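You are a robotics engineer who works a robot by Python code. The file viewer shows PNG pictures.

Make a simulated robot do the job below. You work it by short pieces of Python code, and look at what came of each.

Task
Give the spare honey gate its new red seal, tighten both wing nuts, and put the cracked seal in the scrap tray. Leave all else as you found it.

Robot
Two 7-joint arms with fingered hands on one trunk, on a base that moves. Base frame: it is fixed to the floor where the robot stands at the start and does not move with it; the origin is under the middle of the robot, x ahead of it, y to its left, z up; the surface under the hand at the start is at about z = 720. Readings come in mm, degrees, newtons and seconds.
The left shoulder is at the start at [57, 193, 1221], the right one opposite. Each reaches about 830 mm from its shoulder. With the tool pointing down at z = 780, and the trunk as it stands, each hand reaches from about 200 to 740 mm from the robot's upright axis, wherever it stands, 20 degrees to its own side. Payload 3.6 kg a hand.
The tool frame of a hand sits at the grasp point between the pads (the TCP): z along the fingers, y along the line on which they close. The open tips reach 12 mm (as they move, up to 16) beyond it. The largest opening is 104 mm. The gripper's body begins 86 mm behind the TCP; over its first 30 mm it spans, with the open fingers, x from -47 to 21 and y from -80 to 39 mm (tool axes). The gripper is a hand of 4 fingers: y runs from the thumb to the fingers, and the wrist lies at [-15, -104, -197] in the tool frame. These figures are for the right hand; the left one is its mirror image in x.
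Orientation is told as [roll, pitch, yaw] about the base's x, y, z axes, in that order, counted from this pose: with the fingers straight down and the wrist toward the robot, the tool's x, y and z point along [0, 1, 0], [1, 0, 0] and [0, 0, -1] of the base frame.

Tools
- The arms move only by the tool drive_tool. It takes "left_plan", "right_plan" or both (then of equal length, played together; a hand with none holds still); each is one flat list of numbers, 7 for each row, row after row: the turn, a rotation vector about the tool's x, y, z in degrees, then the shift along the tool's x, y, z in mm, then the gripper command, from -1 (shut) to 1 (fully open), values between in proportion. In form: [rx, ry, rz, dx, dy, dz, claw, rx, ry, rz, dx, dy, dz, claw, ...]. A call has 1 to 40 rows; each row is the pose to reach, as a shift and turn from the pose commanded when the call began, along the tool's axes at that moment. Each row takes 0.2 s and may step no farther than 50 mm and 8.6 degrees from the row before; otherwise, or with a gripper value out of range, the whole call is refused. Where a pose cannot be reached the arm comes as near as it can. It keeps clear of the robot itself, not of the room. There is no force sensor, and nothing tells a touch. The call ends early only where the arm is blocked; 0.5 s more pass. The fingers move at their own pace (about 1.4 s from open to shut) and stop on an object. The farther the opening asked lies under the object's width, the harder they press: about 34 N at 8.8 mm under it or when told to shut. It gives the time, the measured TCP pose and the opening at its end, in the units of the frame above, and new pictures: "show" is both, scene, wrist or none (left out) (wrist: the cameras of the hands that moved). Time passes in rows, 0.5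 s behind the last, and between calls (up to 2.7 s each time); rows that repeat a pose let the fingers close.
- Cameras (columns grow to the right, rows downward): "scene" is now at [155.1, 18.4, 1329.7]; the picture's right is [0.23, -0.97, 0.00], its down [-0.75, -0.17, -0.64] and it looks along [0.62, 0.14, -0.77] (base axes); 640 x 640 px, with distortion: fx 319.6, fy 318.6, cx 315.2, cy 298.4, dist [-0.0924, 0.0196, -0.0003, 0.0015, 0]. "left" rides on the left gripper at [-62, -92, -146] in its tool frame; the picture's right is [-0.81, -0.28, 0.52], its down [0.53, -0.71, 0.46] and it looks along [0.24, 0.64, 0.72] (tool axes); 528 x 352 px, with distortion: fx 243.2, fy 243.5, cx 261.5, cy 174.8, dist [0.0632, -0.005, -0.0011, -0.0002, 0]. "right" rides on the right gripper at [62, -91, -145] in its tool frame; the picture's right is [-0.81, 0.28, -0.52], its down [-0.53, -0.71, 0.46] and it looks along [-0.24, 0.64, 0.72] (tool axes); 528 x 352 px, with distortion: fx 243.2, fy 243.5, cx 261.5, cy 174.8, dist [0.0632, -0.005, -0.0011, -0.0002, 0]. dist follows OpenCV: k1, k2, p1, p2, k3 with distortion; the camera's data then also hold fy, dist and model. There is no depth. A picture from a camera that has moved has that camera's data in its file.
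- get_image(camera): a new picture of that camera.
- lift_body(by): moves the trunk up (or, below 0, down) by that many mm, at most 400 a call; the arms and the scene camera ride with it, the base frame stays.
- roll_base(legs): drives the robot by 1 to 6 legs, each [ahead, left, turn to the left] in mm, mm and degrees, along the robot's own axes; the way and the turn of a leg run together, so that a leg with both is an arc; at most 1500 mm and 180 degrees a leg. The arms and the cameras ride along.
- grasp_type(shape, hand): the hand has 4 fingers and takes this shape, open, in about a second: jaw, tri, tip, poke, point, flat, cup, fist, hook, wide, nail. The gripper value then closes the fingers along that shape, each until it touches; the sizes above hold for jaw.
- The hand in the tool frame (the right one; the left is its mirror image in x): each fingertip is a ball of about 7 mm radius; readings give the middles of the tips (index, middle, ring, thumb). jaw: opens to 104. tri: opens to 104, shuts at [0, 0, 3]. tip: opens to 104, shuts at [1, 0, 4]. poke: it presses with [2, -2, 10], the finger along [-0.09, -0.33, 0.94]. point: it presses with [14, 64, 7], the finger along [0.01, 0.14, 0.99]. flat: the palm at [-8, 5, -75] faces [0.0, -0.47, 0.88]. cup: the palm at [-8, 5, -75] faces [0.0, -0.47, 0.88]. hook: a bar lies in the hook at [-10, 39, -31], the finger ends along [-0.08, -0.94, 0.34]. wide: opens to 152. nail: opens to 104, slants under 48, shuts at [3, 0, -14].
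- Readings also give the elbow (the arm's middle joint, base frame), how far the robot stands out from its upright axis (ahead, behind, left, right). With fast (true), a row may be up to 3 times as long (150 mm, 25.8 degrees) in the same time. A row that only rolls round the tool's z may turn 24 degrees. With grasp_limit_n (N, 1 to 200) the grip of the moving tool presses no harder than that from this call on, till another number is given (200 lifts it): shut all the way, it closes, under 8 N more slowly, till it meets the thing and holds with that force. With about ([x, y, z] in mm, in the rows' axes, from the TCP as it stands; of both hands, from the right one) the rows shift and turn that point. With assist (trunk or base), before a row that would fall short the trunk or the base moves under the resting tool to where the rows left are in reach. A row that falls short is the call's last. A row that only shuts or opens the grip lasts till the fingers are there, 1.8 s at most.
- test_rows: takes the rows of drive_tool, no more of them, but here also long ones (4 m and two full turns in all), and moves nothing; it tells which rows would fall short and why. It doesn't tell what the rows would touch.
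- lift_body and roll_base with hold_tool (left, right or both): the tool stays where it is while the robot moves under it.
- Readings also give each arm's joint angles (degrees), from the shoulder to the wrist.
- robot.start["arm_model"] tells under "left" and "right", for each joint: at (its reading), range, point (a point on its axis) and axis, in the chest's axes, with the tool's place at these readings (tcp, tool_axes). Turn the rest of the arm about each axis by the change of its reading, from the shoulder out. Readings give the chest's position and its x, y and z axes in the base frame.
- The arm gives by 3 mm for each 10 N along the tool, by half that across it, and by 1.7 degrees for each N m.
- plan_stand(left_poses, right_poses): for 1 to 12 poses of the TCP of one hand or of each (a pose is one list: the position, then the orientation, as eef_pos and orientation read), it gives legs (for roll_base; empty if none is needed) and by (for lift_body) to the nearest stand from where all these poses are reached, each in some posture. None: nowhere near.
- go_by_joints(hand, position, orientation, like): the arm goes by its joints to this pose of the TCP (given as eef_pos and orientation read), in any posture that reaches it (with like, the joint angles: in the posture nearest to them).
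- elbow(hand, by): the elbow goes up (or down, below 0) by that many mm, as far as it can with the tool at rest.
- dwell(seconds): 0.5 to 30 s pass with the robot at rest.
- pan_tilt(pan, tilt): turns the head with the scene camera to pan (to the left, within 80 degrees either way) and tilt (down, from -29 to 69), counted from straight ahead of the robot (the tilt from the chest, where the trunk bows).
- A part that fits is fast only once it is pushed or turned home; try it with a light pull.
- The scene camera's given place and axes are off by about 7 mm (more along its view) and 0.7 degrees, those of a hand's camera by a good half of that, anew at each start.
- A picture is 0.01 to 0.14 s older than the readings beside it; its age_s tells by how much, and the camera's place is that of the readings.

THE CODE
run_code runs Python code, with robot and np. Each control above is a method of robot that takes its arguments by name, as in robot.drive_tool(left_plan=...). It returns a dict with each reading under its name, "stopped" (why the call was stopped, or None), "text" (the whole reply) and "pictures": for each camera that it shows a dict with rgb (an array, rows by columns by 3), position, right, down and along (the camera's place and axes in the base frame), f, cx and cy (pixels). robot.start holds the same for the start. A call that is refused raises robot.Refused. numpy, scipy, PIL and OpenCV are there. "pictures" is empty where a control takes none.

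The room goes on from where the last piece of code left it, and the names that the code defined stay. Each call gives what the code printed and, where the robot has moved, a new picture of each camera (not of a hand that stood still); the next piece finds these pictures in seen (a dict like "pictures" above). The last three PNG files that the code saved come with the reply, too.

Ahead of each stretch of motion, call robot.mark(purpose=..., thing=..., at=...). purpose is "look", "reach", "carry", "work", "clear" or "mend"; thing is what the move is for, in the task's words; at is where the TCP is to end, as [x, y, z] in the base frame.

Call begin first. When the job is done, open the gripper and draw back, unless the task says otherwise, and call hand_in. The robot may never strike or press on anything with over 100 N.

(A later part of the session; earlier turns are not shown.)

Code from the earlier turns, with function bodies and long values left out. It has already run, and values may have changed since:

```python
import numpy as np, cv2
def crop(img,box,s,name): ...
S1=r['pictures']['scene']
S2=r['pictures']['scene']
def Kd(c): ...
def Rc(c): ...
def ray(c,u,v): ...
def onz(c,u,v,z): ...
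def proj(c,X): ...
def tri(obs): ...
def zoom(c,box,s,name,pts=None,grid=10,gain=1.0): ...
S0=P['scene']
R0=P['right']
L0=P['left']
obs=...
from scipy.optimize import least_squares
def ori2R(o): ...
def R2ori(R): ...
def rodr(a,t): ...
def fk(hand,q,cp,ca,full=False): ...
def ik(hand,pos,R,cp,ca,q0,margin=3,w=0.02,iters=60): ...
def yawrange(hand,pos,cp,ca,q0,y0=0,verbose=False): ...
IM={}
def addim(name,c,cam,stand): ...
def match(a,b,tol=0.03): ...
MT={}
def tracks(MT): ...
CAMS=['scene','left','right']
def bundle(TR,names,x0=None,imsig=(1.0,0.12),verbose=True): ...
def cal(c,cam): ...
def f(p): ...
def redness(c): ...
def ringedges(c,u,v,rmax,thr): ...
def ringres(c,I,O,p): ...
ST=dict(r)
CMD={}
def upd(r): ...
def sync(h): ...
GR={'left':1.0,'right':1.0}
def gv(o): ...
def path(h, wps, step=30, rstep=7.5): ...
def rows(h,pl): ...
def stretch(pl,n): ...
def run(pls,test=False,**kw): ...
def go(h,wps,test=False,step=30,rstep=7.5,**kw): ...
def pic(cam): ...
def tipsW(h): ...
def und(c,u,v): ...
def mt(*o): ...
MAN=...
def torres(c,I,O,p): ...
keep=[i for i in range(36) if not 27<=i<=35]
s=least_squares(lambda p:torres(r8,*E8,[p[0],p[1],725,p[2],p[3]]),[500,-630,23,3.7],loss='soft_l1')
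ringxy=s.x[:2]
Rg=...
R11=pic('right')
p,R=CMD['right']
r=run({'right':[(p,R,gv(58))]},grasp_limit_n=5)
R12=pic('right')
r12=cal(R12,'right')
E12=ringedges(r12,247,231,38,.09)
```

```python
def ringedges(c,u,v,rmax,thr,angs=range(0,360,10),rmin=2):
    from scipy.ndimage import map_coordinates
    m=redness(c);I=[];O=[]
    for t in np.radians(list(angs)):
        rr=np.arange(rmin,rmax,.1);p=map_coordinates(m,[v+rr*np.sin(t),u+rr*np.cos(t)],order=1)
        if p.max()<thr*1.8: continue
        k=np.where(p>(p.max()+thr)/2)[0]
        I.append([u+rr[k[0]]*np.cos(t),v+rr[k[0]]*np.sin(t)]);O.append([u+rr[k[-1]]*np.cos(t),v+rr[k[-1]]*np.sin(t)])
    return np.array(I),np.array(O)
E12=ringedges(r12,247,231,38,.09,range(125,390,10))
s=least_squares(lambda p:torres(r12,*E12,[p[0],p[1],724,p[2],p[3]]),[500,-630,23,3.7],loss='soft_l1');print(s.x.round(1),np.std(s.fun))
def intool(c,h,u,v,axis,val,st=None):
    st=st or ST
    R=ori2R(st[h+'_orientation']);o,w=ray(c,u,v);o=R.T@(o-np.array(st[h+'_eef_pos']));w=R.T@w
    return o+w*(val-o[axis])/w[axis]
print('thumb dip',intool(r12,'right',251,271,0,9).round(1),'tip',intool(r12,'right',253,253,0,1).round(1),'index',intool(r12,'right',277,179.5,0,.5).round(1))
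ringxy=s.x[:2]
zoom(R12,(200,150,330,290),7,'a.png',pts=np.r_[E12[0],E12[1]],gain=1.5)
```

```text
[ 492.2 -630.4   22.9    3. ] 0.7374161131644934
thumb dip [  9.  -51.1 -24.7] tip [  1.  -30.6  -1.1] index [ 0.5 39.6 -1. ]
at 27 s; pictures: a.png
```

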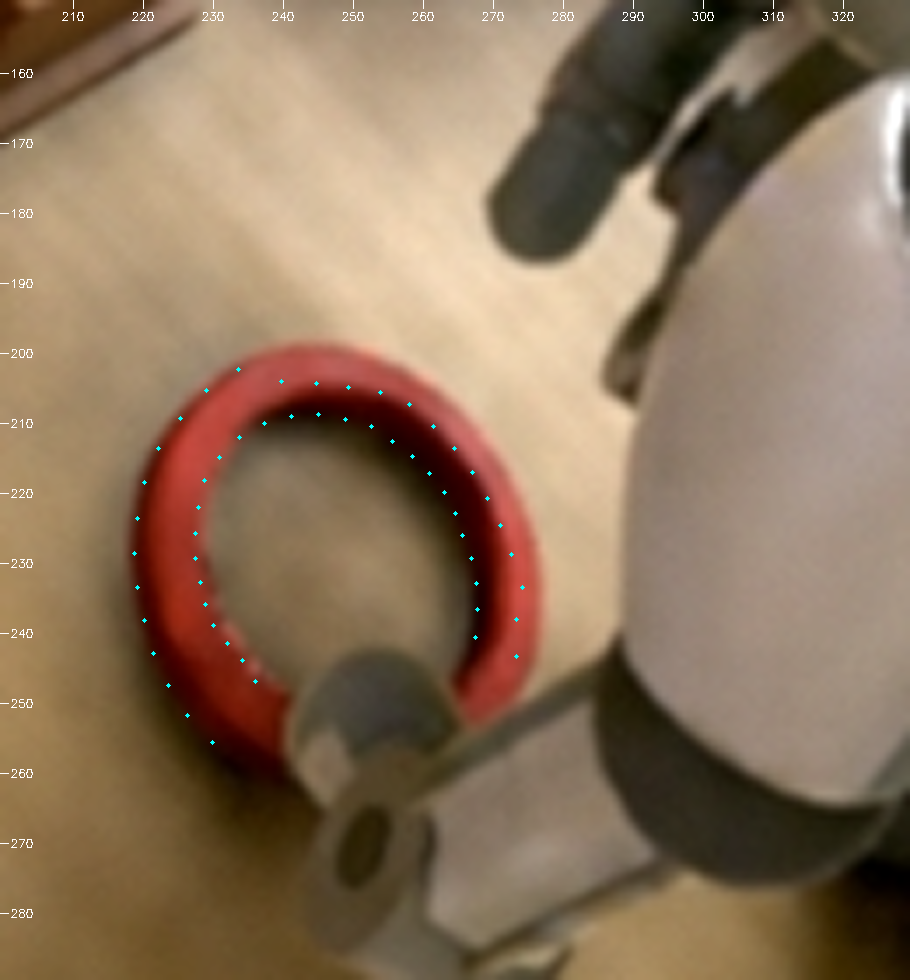

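```python
O12=np.array([(244,198.7),(255,201),(265,208.5),(273,220),(276.7,232),(275.5,244),(271,251.5),(232,202),(223.5,210),(219,220),(218.3,230),(221,242),(227,253),(237,260)])
I12=np.array([(245,209),(253,211),(261,218),(266,227),(267.3,237),(265,246),(237,210.7),(231,216),(228.5,224),(230,234),(234,242),(240,248)])
s=least_squares(lambda p:torres(r12,I12,O12,[p[0],p[1],724,p[2],p[3]]),[500,-630,23,3.7],loss='soft_l1');print(s.x.round(1),np.std(s.fun))
ringxy=s.x[:2]
Rg=ori2R([0,0,14])
tg=np.r_[ringxy,722.3]-Rg@np.array([0.7,-1.2,0])+[0.9,0.2,0]
print(tg)
r=go('right',[(tg+[0,0,12],Rg,None,9),(tg,Rg,None,4)])
print(r['right_fingertips'],r['time_s'],fk('right',r['right_joint angles'],ST['chest position'],ST['chest axes'])[0].round(1))
R13=pic('right');r13=cal(R13,'right')
zoom(R13,(200,150,330,290),7,'a.png',pts=proj(r13,tipsW('right')),gain=1.5)
```

```text
[ 493.8 -630.5   23.5    4.2] 0.3320724539009015
[ 495.98390493 -630.69884513  722.3       ]
right [495.1, -630.0, 723.1] [0.2, -0.3, 14.1] open 57.6 err [-0.9  0.7  0.8] q [39.3, 15.6, -20.0, 81.5, 18.2, -54.6, 3.0]
[[-0.1, 35.7, -6.2], [-9.5, -3.2, -47.3], [-24.7, -6.6, -55.3], [-0.3, -37.4, -7.5]] 28.5 [ 495.8 -628.5  722.4]
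at 28 s; pictures: scene, right, a.png
```

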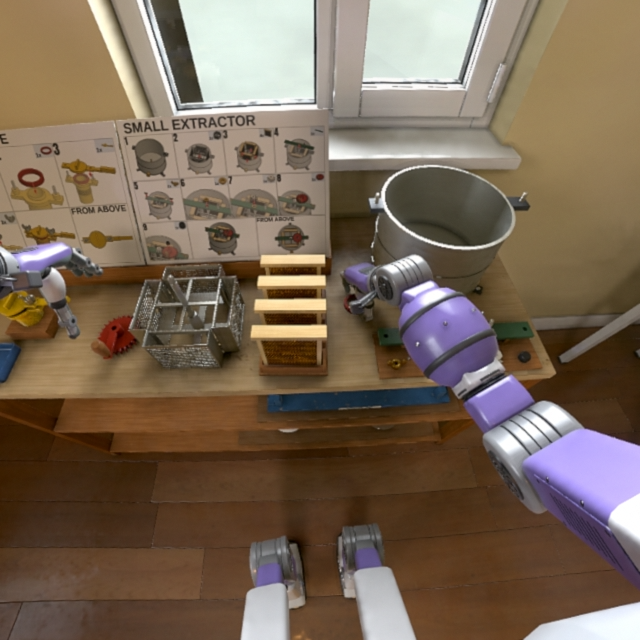

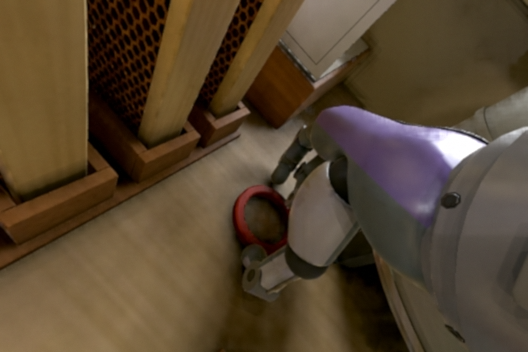

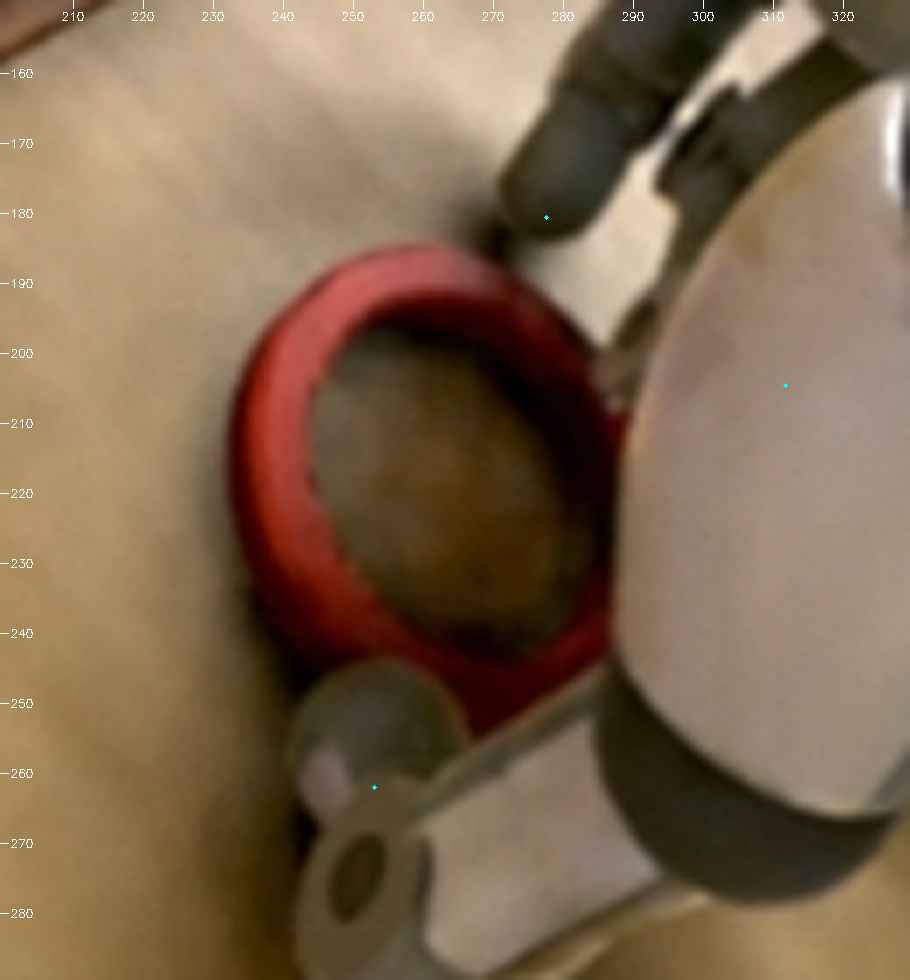

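```python
p,R=CMD['right']
r=run({'right':[(p+[0,0,-d],R,-1.0) for d in(0.7,1.6,2.6,3.4,4,4,4)]},grasp_limit_n=5)
print(r['right_fingertips'],r['time_s'],fk('right',r['right_joint angles'],ST['chest position'],ST['chest axes'])[0].round(1))
R14=pic('right');r14=cal(R14,'right')
zoom(R14,(200,150,330,290),7,'a.png',pts=proj(r14,tipsW('right')),gain=1.7)
```

```text
right [495.4, -629.6, 719.3] [-0.1, 0.0, 14.2] open 23.8 err [-0.6  1.1  1. ] q [39.7, 15.4, -20.2, 80.8, 17.9, -54.8, 3.0]
[[3.1, 16.9, -15.4], [-7.8, -2.6, -55.9], [-25.0, -5.1, -63.9], [2.1, -19.7, -15.8]] 31.0 [ 496.1 -628.8  720.7]
at 31 s; pictures: scene, right, a.png
```

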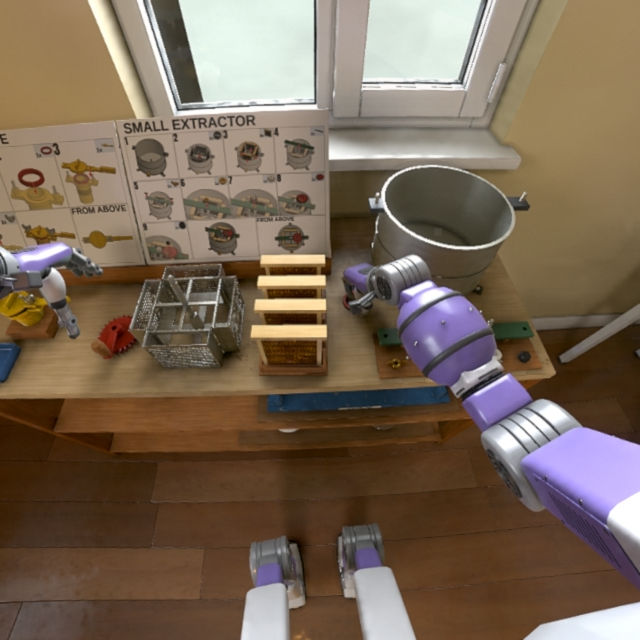

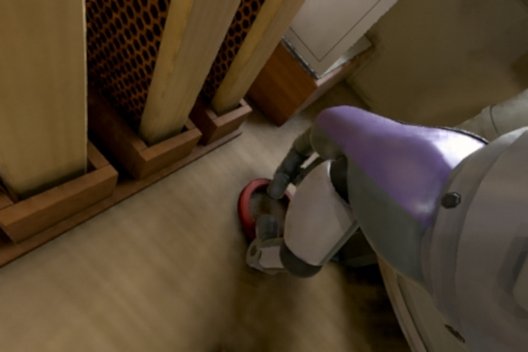

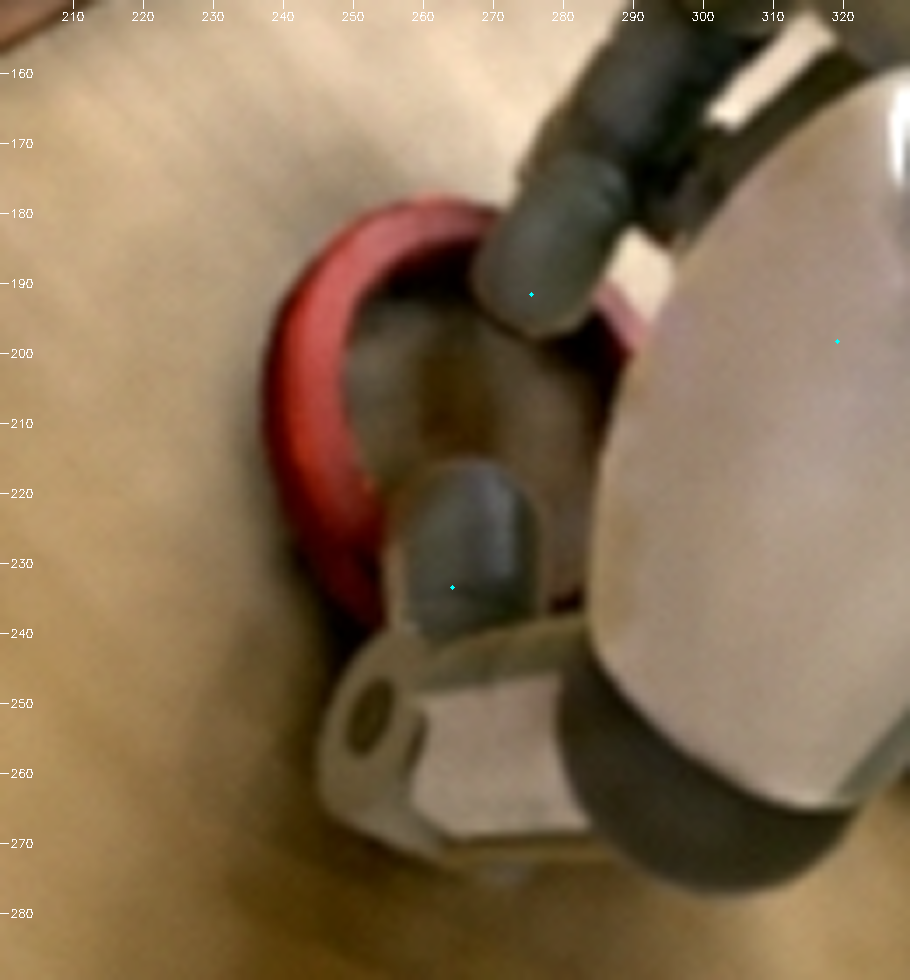

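```python
R15=pic('right');r15=cal(R15,'right')
zoom(R15,(215,160,315,270),9,'a.png',gain=1.9)
```

```text
at 32 s; pictures: a.png
```

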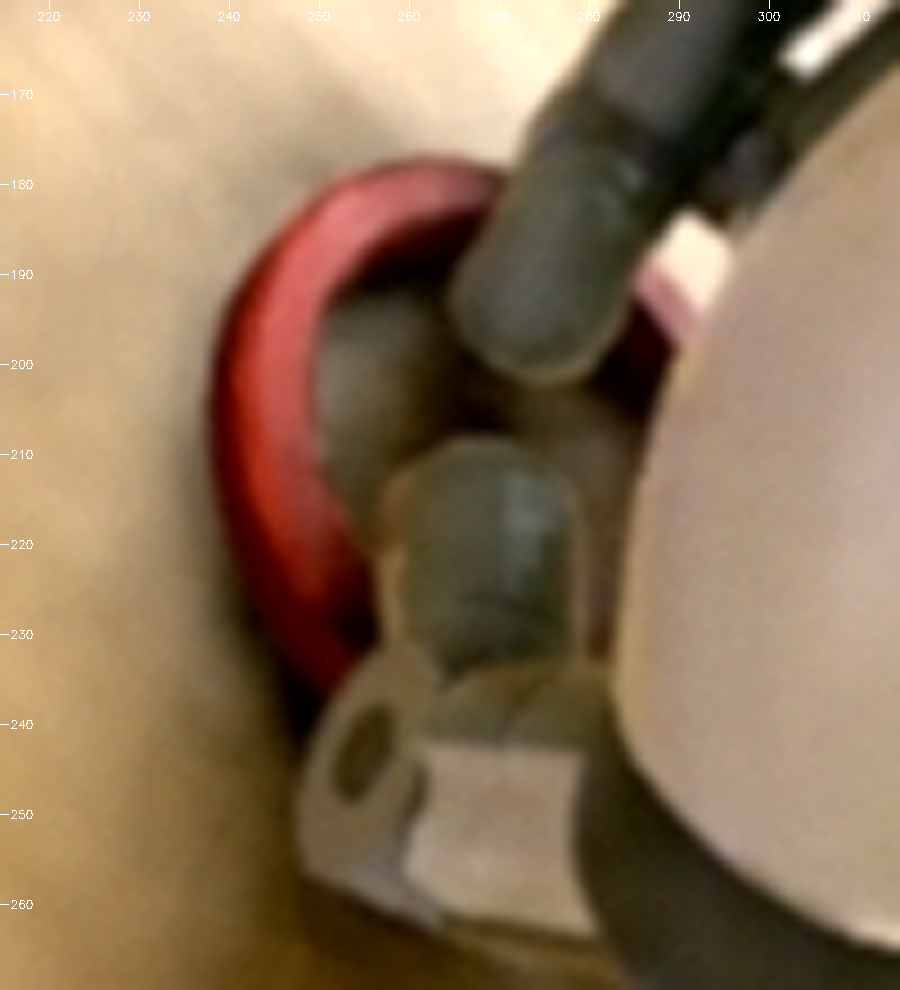

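```python
O15=np.array([(262,177),(252,180),(244,187),(239,197),(238,207),(240,219),(245,231),(250,237)]);I15=np.array([(251,193),(249.5,201),(250,210),(253,218)])
s=least_squares(lambda p:torres(r15,I15,O15,[p[0],p[1],724,23.5,4.1]),[500,-630],loss='soft_l1');print(s.x.round(1),np.std(s.fun))
ringxy=s.x[:2]
p,R=CMD['right']
tg=np.r_[ringxy,733]+Rg@np.array([-2.7,-23.5+1.2,0])+[0.8,0,0]
GR['right']=gv(20)
r=go('right',[(p+[0,0,13],Rg,None,6.5),(tg,Rg,None,12)])
print(r['right_fingertips'],r['time_s'])
R16=pic('right');r16=cal(R16,'right')
zoom(R16,(215,150,315,270),8,'a.png',gain=1.6,pts=proj(r16,tipsW('right')))
```

```text
[ 501.8 -629.7] 0.5207200364586202
right [481.1, -636.3, 732.2] [0.0, -0.1, 14.2] open 19.9 err [-0.5  1.4 -0.8] q [36.8, 17.3, -19.3, 87.1, 18.2, -57.7, 4.0]
[[3.0, 17.2, -14.3], [-8.2, -3.5, -47.6], [-25.1, -7.1, -56.2], [2.9, -18.2, -14.3]] 33.1
at 33 s; pictures: scene, right, a.png
```

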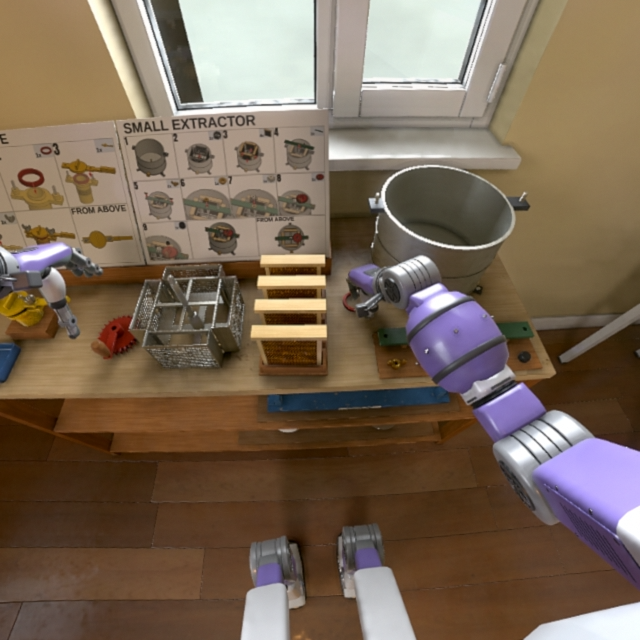

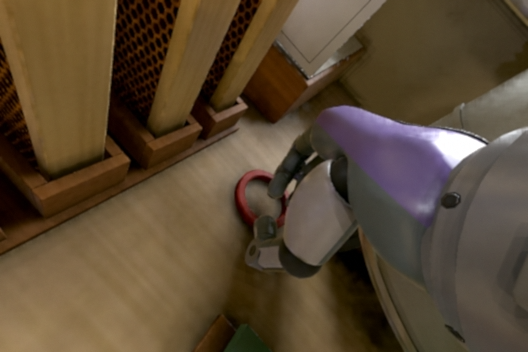

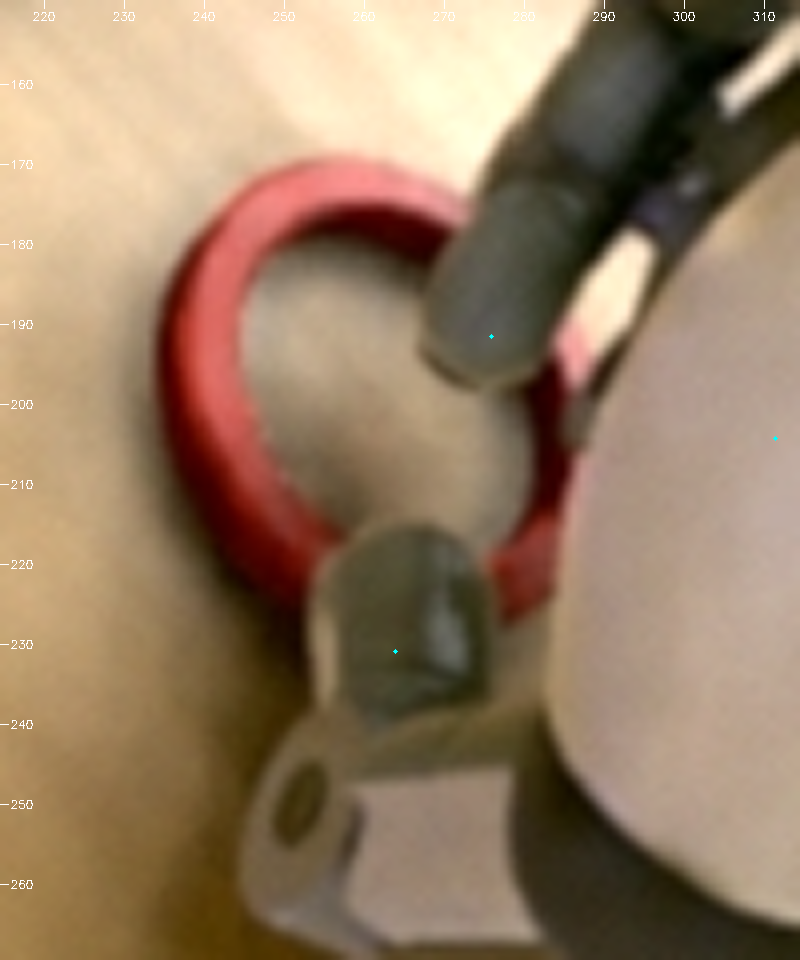

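```python
O16=np.array([(257,169),(266,171),(273,175),(248,171),(240,177),(235,186),(234,196),(236.5,208),(242,219),(250,226),(279,228),(284,223)]);I16=np.array([(257,179),(265,181.5),(250,180.5),(246,185),(244.7,192),(246,201),(250,210),(256,215.5),(281,205),(280,213),(277,218)])
s=least_squares(lambda p:torres(r16,I16,O16,[p[0],p[1],724,p[2],p[3]]),[500,-630,23.5,4],loss='soft_l1');print(s.x.round(1),np.std(s.fun))
ringxy=s.x[:2]
tg=np.r_[ringxy,714.8]+Rg@np.array([-2.9,-23.5+0.5,0])+[0.6,-0.8,0]
print(tg,CMD['right'][0])
r=go('right',[(tg+[0,0,7],Rg,None,6),(tg,Rg,None,3.5)])
print(r['right_fingertips'],r['time_s'],fk('right',r['right_joint angles'],ST['chest position'],ST['chest axes'])[0].round(1))
R17=pic('right');zoom(R17,(215,150,315,270),8,'a.png',gain=1.8)
p,R=CMD['right']
r=run({'right':[(p,R,-1.0)]*3},grasp_limit_n=5)
print(r['right_fingertips'],r['time_s'])
R18=pic('right');zoom(R18,(215,150,315,270),8,'b.png',gain=1.8)
```

```text
[ 501.6 -629.1   23.7    4.3] 0.40742839434173733
[ 480.59749399 -638.31629288  714.8       ] [ 481.62955561 -637.68999872  733.        ]
right [480.5, -637.3, 714.2] [0.0, 0.0, 14.2] open 19.9 err [-0.1  1.  -0.6] q [36.6, 16.8, -19.6, 83.6, 18.2, -54.4, 3.1]
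[[3.0, 17.2, -14.3], [-8.2, -3.5, -47.6], [-25.1, -7.1, -56.2], [2.9, -18.2, -14.3]] 34.1 [ 480.  -636.5  714. ]
right [480.4, -637.4, 714.4] [0.0, 0.0, 14.2] open 2.1 err [-0.2  0.9 -0.4] q [36.6, 16.8, -19.6, 83.7, 18.2, -54.4, 3.1]
[[3.8, 5.9, -13.8], [-7.2, -4.0, -55.2], [-25.1, -6.2, -63.5], [2.6, -10.4, -15.3]] 36.0
at 36 s; pictures: scene, right, a.png, b.png
```

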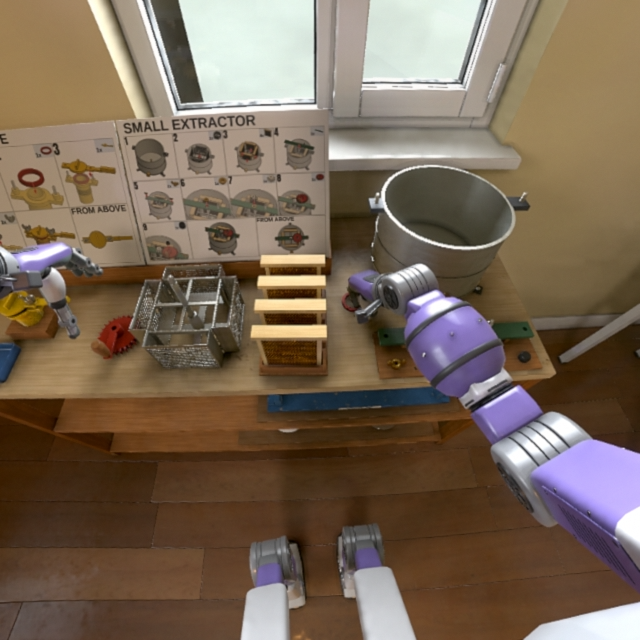

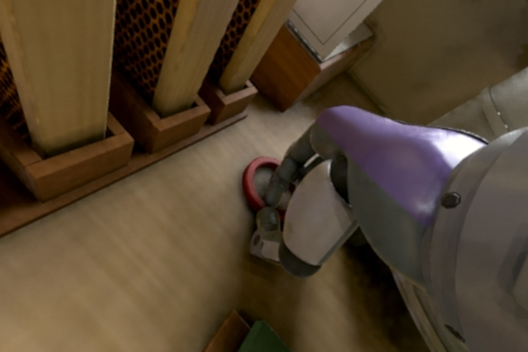

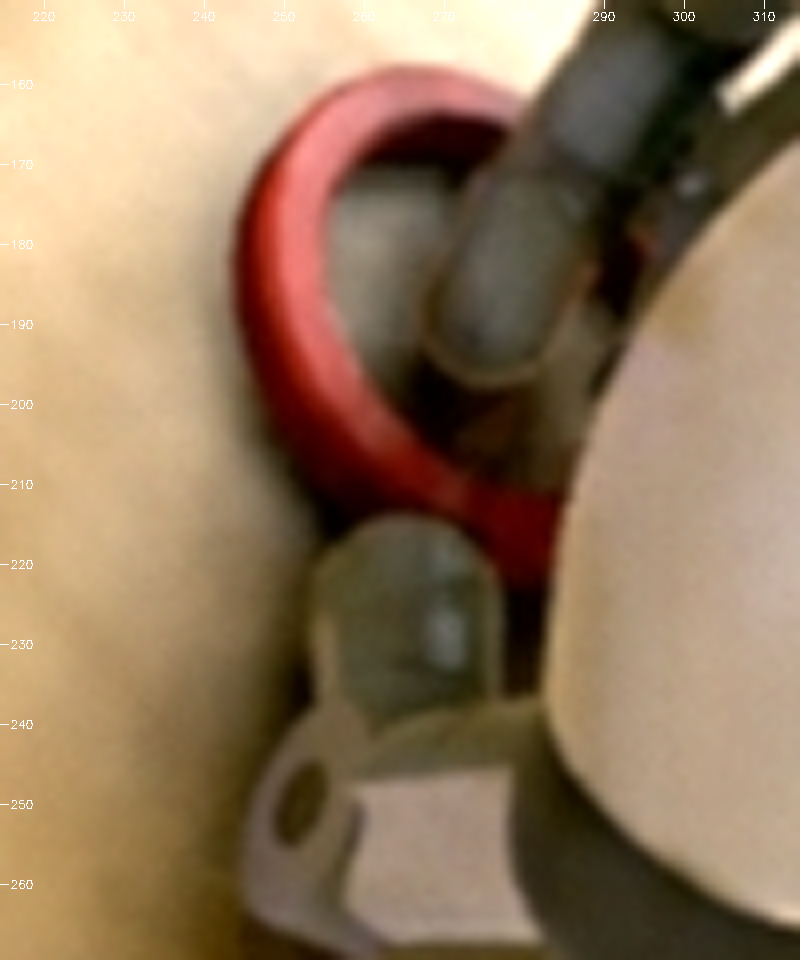

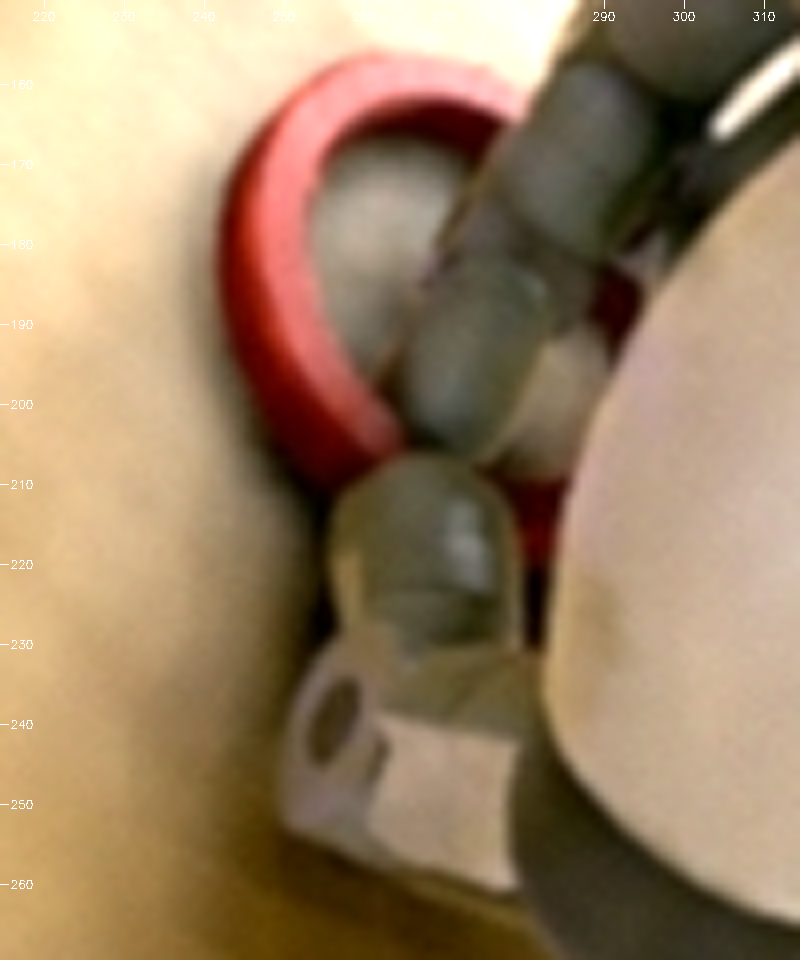

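```python
robot.mark(purpose="carry",thing="new red seal",at=[480,-638,731])
r=go('right',[(p+[0,0,16],R,None,8)])
print(r['right_fingertips'],r['time_s'])
R19=pic('right');zoom(R19,(215,140,315,260),8,'a.png',gain=1.6)
```

```text
right [478.4, -637.7, 730.4] [0.0, 0.0, 14.1] open 2.0 err [-2.2  0.6 -0.4] q [36.6, 17.5, -19.2, 86.9, 18.3, -57.3, 3.8]
[[3.8, 5.9, -13.8], [-7.8, -3.6, -57.3], [-25.0, -5.1, -64.1], [2.6, -10.4, -15.3]] 36.9
at 37 s; pictures: scene, right, a.png
```

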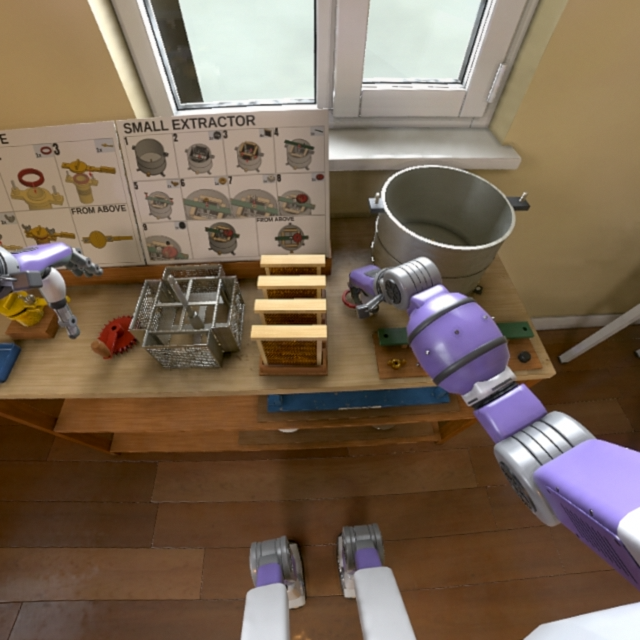

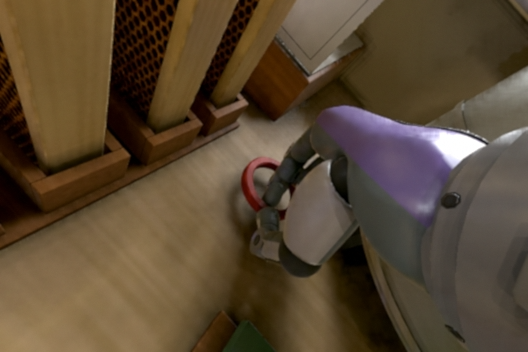

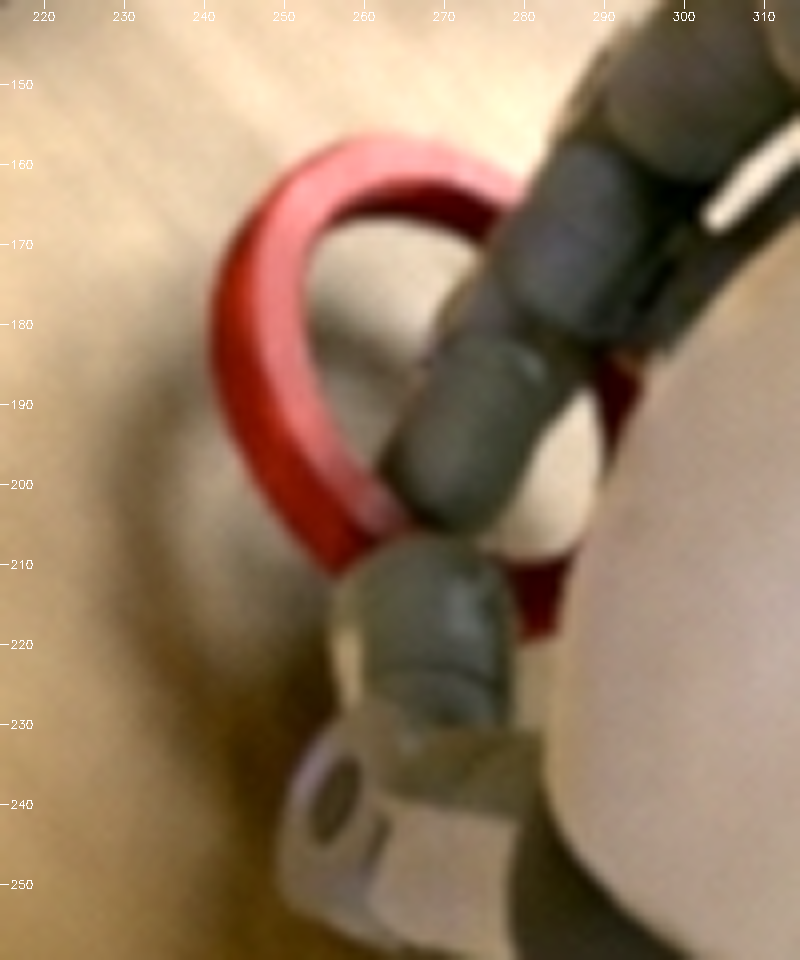

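```python
robot.mark(purpose="carry",thing="new red seal",at=[360,-755,945])
W=[([476,-638,800],Rg,None,20),([455,-645,890],[0,0,16],None,30),([410,-690,935],[0,0,22],None,30),([360,-755,945],[0,0,28],None,28)]
t=go('right',W,test=True)
r=go('right',W)
print(r['right_fingertips'],r['time_s'],r['right_elbow'])
R20=pic('right');zoom(R20,(215,140,315,260),8,'a.png',gain=1.6)
```

```text
every row is in reach
right fingertips at the last pose, as now bent (base frame): [[362.0, -748.0, 959.0], [360.0, -763.0, 1002.0], [366.0, -779.0, 1009.0], [348.0, -757.0, 961.0]]
right [358.7, -753.8, 945.4] [0.2, -0.4, 28.0] open 2.0 err [-1.3  1.2  0.4] q [23.2, 40.8, 12.8, 128.4, 56.9, -88.8, -6.7]
[[3.8, 5.9, -13.8], [-7.8, -3.6, -57.3], [-25.0, -5.1, -64.1], [2.6, -10.4, -15.3]] 40.2 [33.8, -877.7, 988.0]
at 40 s; pictures: scene, right, a.png
```

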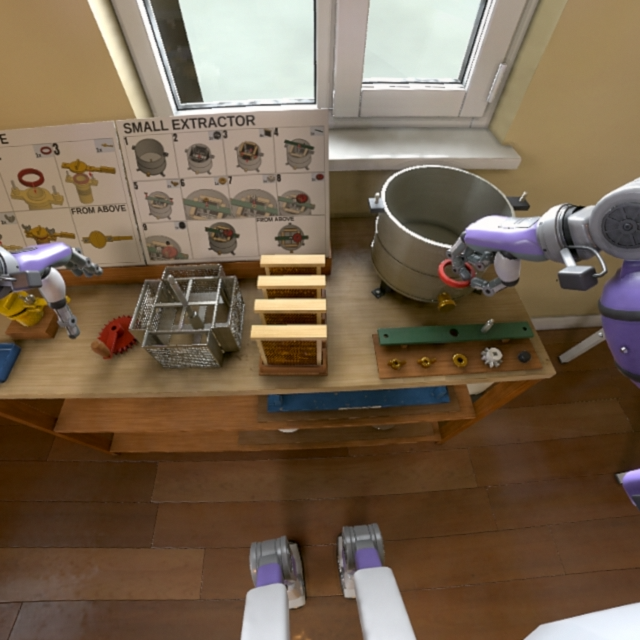

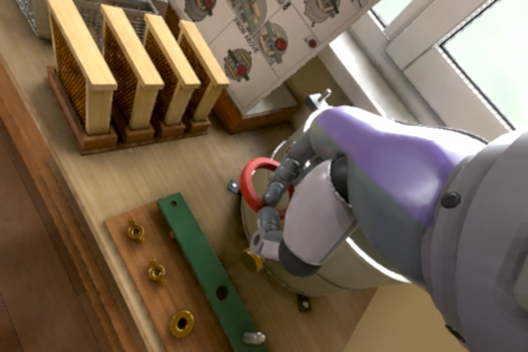

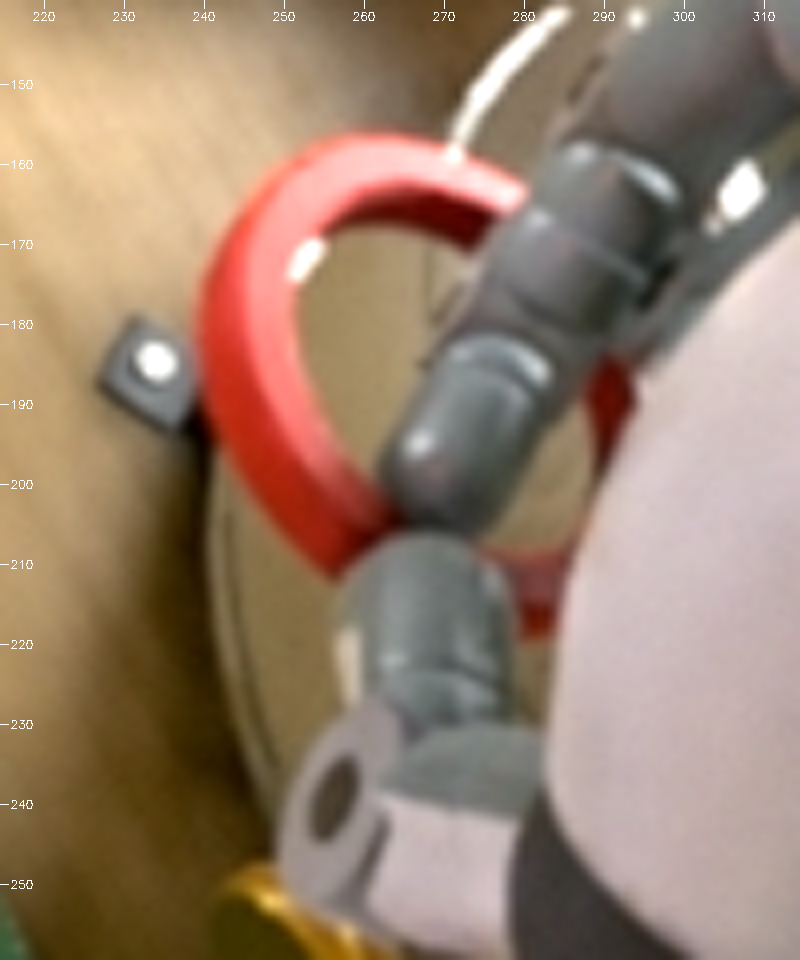

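```python
robot.mark(purpose="carry",thing="new red seal",at=[458,-177,945])
S20=seen['scene']
r=robot.roll_base(legs=[[98,580,0]]);upd(r);sync('left');sync('right')
print(r['text'])
S21=pic('scene');R21=pic('right');L21=pic('left')
zoom(R21,(215,140,315,260),8,'a.png',gain=1.6)
zoom(S21,(170,200,410,400),4.5,'b.png',gain=1.2,grid=20)
```

```text
time_s: 45.8
left_eef_pos: [521.0, 415.3, 931.3]
left_orientation: [0.0, 0.1, -0.1]
left_opening: 103.8
left_shape: jaw
left_fingertips: [[-6.4, 58.2, 2.7], [11.3, 59.0, 4.1], [28.1, 60.4, 0.6], [0.5, -59.2, 1.7]]
left_joint angles: [32.9, 34.5, 5.9, 119.7, 33.2, -90.6, 11.9]
left_elbow: [176.0, 473.9, 972.6]
right_eef_pos: [455.4, -174.9, 945.3]
right_orientation: [0.1, -0.1, 28.0]
right_opening: 1.8
right_shape: nail
right_fingertips: [[3.8, 4.4, -14.1], [-7.8, -3.6, -57.3], [-25.0, -5.1, -64.1], [2.6, -10.4, -15.3]]
right_joint angles: [23.2, 40.8, 12.8, 128.5, 56.7, -88.9, -6.6]
right_elbow: [132.8, -299.1, 988.3]
trunk travel left (down, up): [-450.0, 86.0]
robot x, y, heading: [48.5, 104.1, 0.4]
stands out: [550.0, 260.0, 441.0, 476.0]
chest position: [85.3, 102.5, 1228.5]
chest axes: [[0.919, -0.0005, -0.3943], [0.0009, 1.0, 0.0006], [0.3943, -0.0009, 0.919]]
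head pan, tilt: [-8.0, 55.0]
at 46 s; pictures: scene, right, left, a.png, b.png
```

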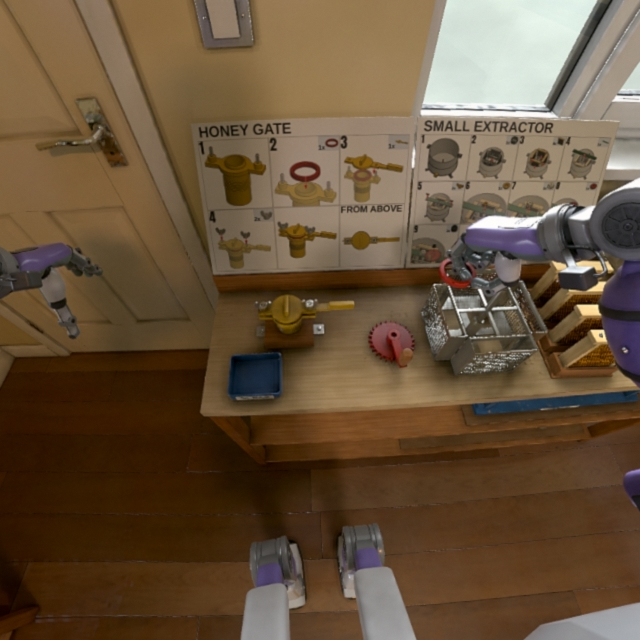

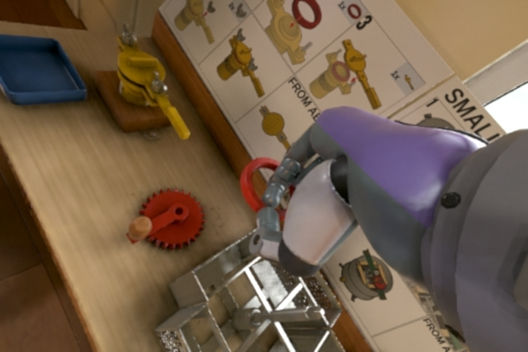

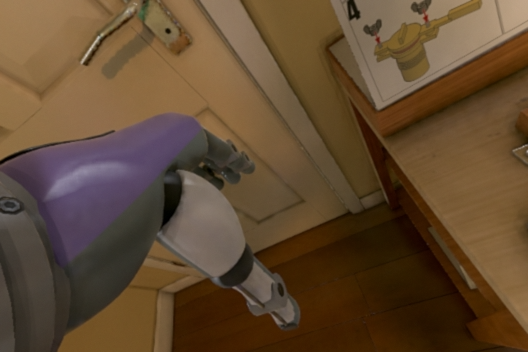

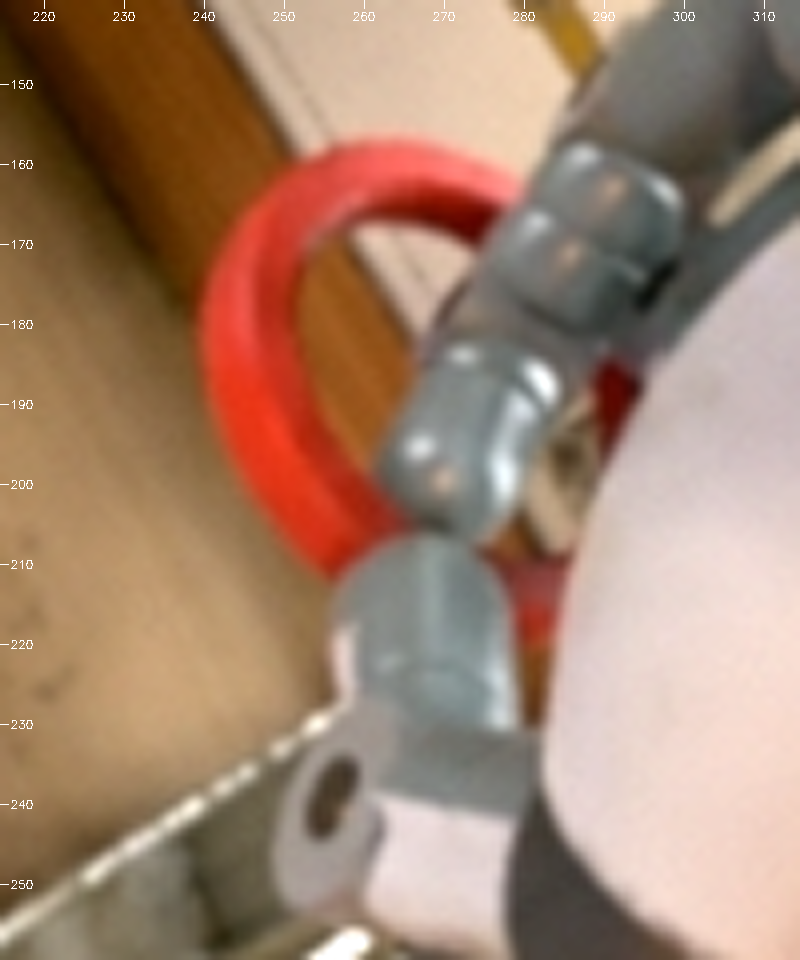

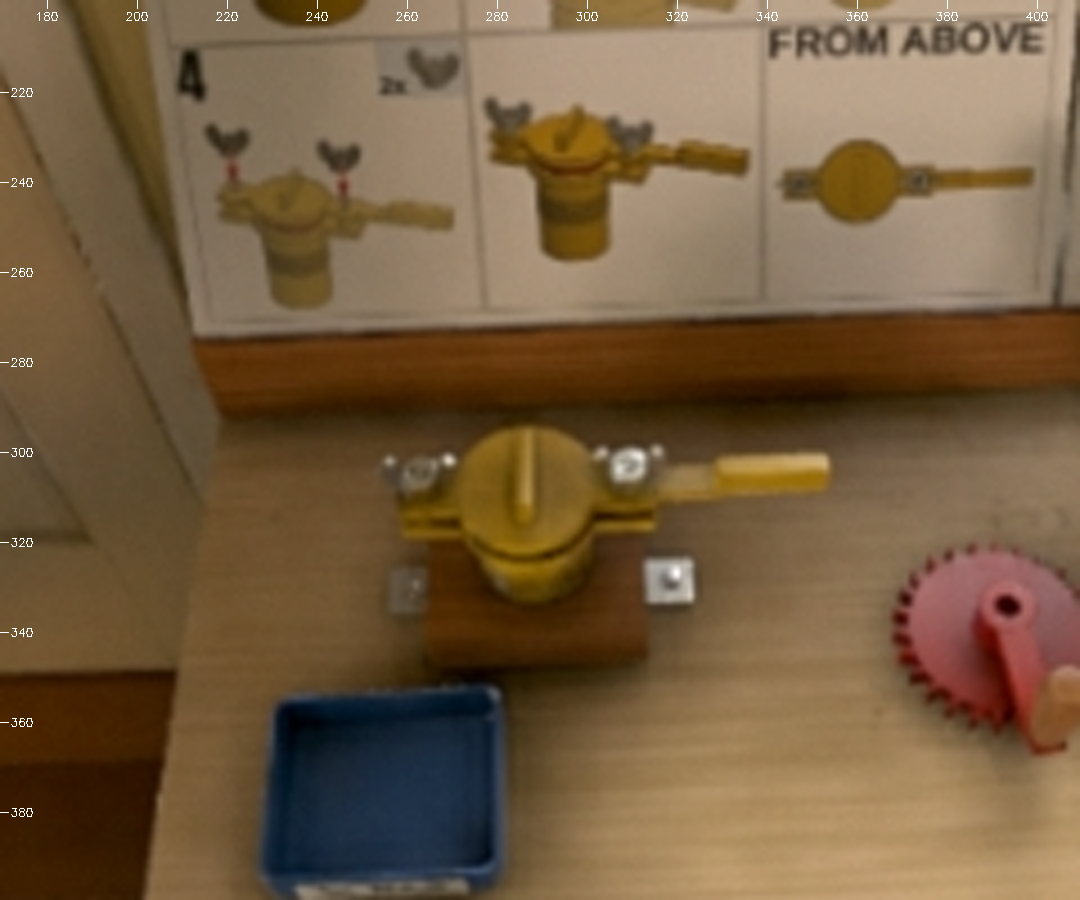

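```python
addim('S21',S21,'scene',2);addim('R21',R21,'right',2);addim('L21',L21,'left',2)
for b in('S21','R21','L21'):
    for a in list(IM):
        if a==b or (b,a) in MT: continue
        m=match(a,b)
        if len(m)>=8: MT[a,b]=m
TR=tracks(MT)+MAN;print(len(TR))
xb,C,Xp=bundle(TR,list(IM))
MOUNT={c:xb[6*i:6*i+6] for i,c in enumerate(CAMS)}
nm={id(S0):'S0',id(S1):'S1',id(S2):'S2',id(L0):'L0',id(R0):'R0'}
extra=dict(nutL=[('S21',262.7,304)],nutR=[('S21',309.2,302.7)],ribN=[('S21',286,312.5)],ribF=[('S21',287,295.3)])
for k,o in obs.items():
    print(k,tri([(C[nm[id(c)]],u,v) for c,u,v in o]+[(C[n],u,v) for n,u,v in extra.get(k,[])]))
zoom(S21,(222,380,292,410),14,'a.png',gain=1.3,grid=0)
zoom(R21,(90,20,200,150),8,'b.png',gain=1.4)
zoom(S0,(240,360,300,396),16,'c.png',gain=1.3,grid=0)
```

```text
1711
median px 0.174757022429899
scene [ 0.66  5.41  4.23  0.56 -0.33  0.19]
left [ 1.02 -2.42  1.44 -0.34  0.1  -0.18]
right [-0.59  1.7  -7.38 -0.07  0.02  0.19]
S0 [ 0.55 -0.43 -0.12 -0.03 -0.01 -0.01]
S1 [-0.28  0.04  0.05 -0.03 -0.    0.02]
S2 [ 0.06 -0.07 -0.09  0.03  0.04  0.02]
R0 [-0.7   0.14 -0.64 -0.    0.02 -0.03]
L0 [ 0.72  0.35  0.69 -0.07  0.06  0.  ]
S3 [-0.24  0.    0.16  0.02  0.01  0.02]
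R3 [ 0.77 -0.2  -0.96  0.05  0.02  0.06]
L3 [-0.07 -0.24 -0.24 -0.04 -0.02  0.01]
R4 [-0.46  0.25  0.52 -0.04 -0.07 -0.07]
S21 [-0.05  0.8   0.13  0.04 -0.06 -0.04]
R21 [ 0.3   0.09  0.47 -0.02  0.03  0.07]
L21 [-0.49 -0.49 -0.34  0.05 -0.02 -0.04]
[-0.68  0.89 -0.04 -0.88 -0.65  0.01  0.   -0.    0.  ]
nutL (array([548.8, 146.2, 820.1]), [0.1, 0.3, 1.6, 0.4, 0.7, 1.3])
nutR (array([540. ,  58.5, 820.8]), [0.2, 0.7, 0.4, 1.0, 0.0, 0.2])
ribN (array([526.1, 103.6, 822. ]), [0.5, 0.4, 2.1, 0.2, 0.5, 2.1])
ribF (array([562.8,  99.9, 821.8]), [0.7, 1.2, 0.1, 0.5, 0.2, 1.5])
scrR (array([537.1,  39.7, 727.4]), [3.6, 0.4, 1.0, 2.0, 1.3])
scrL (array([546.6, 164.7, 728.6]), [1.6, 1.0, 3.0, 1.1])
hend (array([532.3, -25.8, 816.5]), [0.1, 0.8, 0.8])
at 46 s; pictures: a.png, b.png, c.png
```

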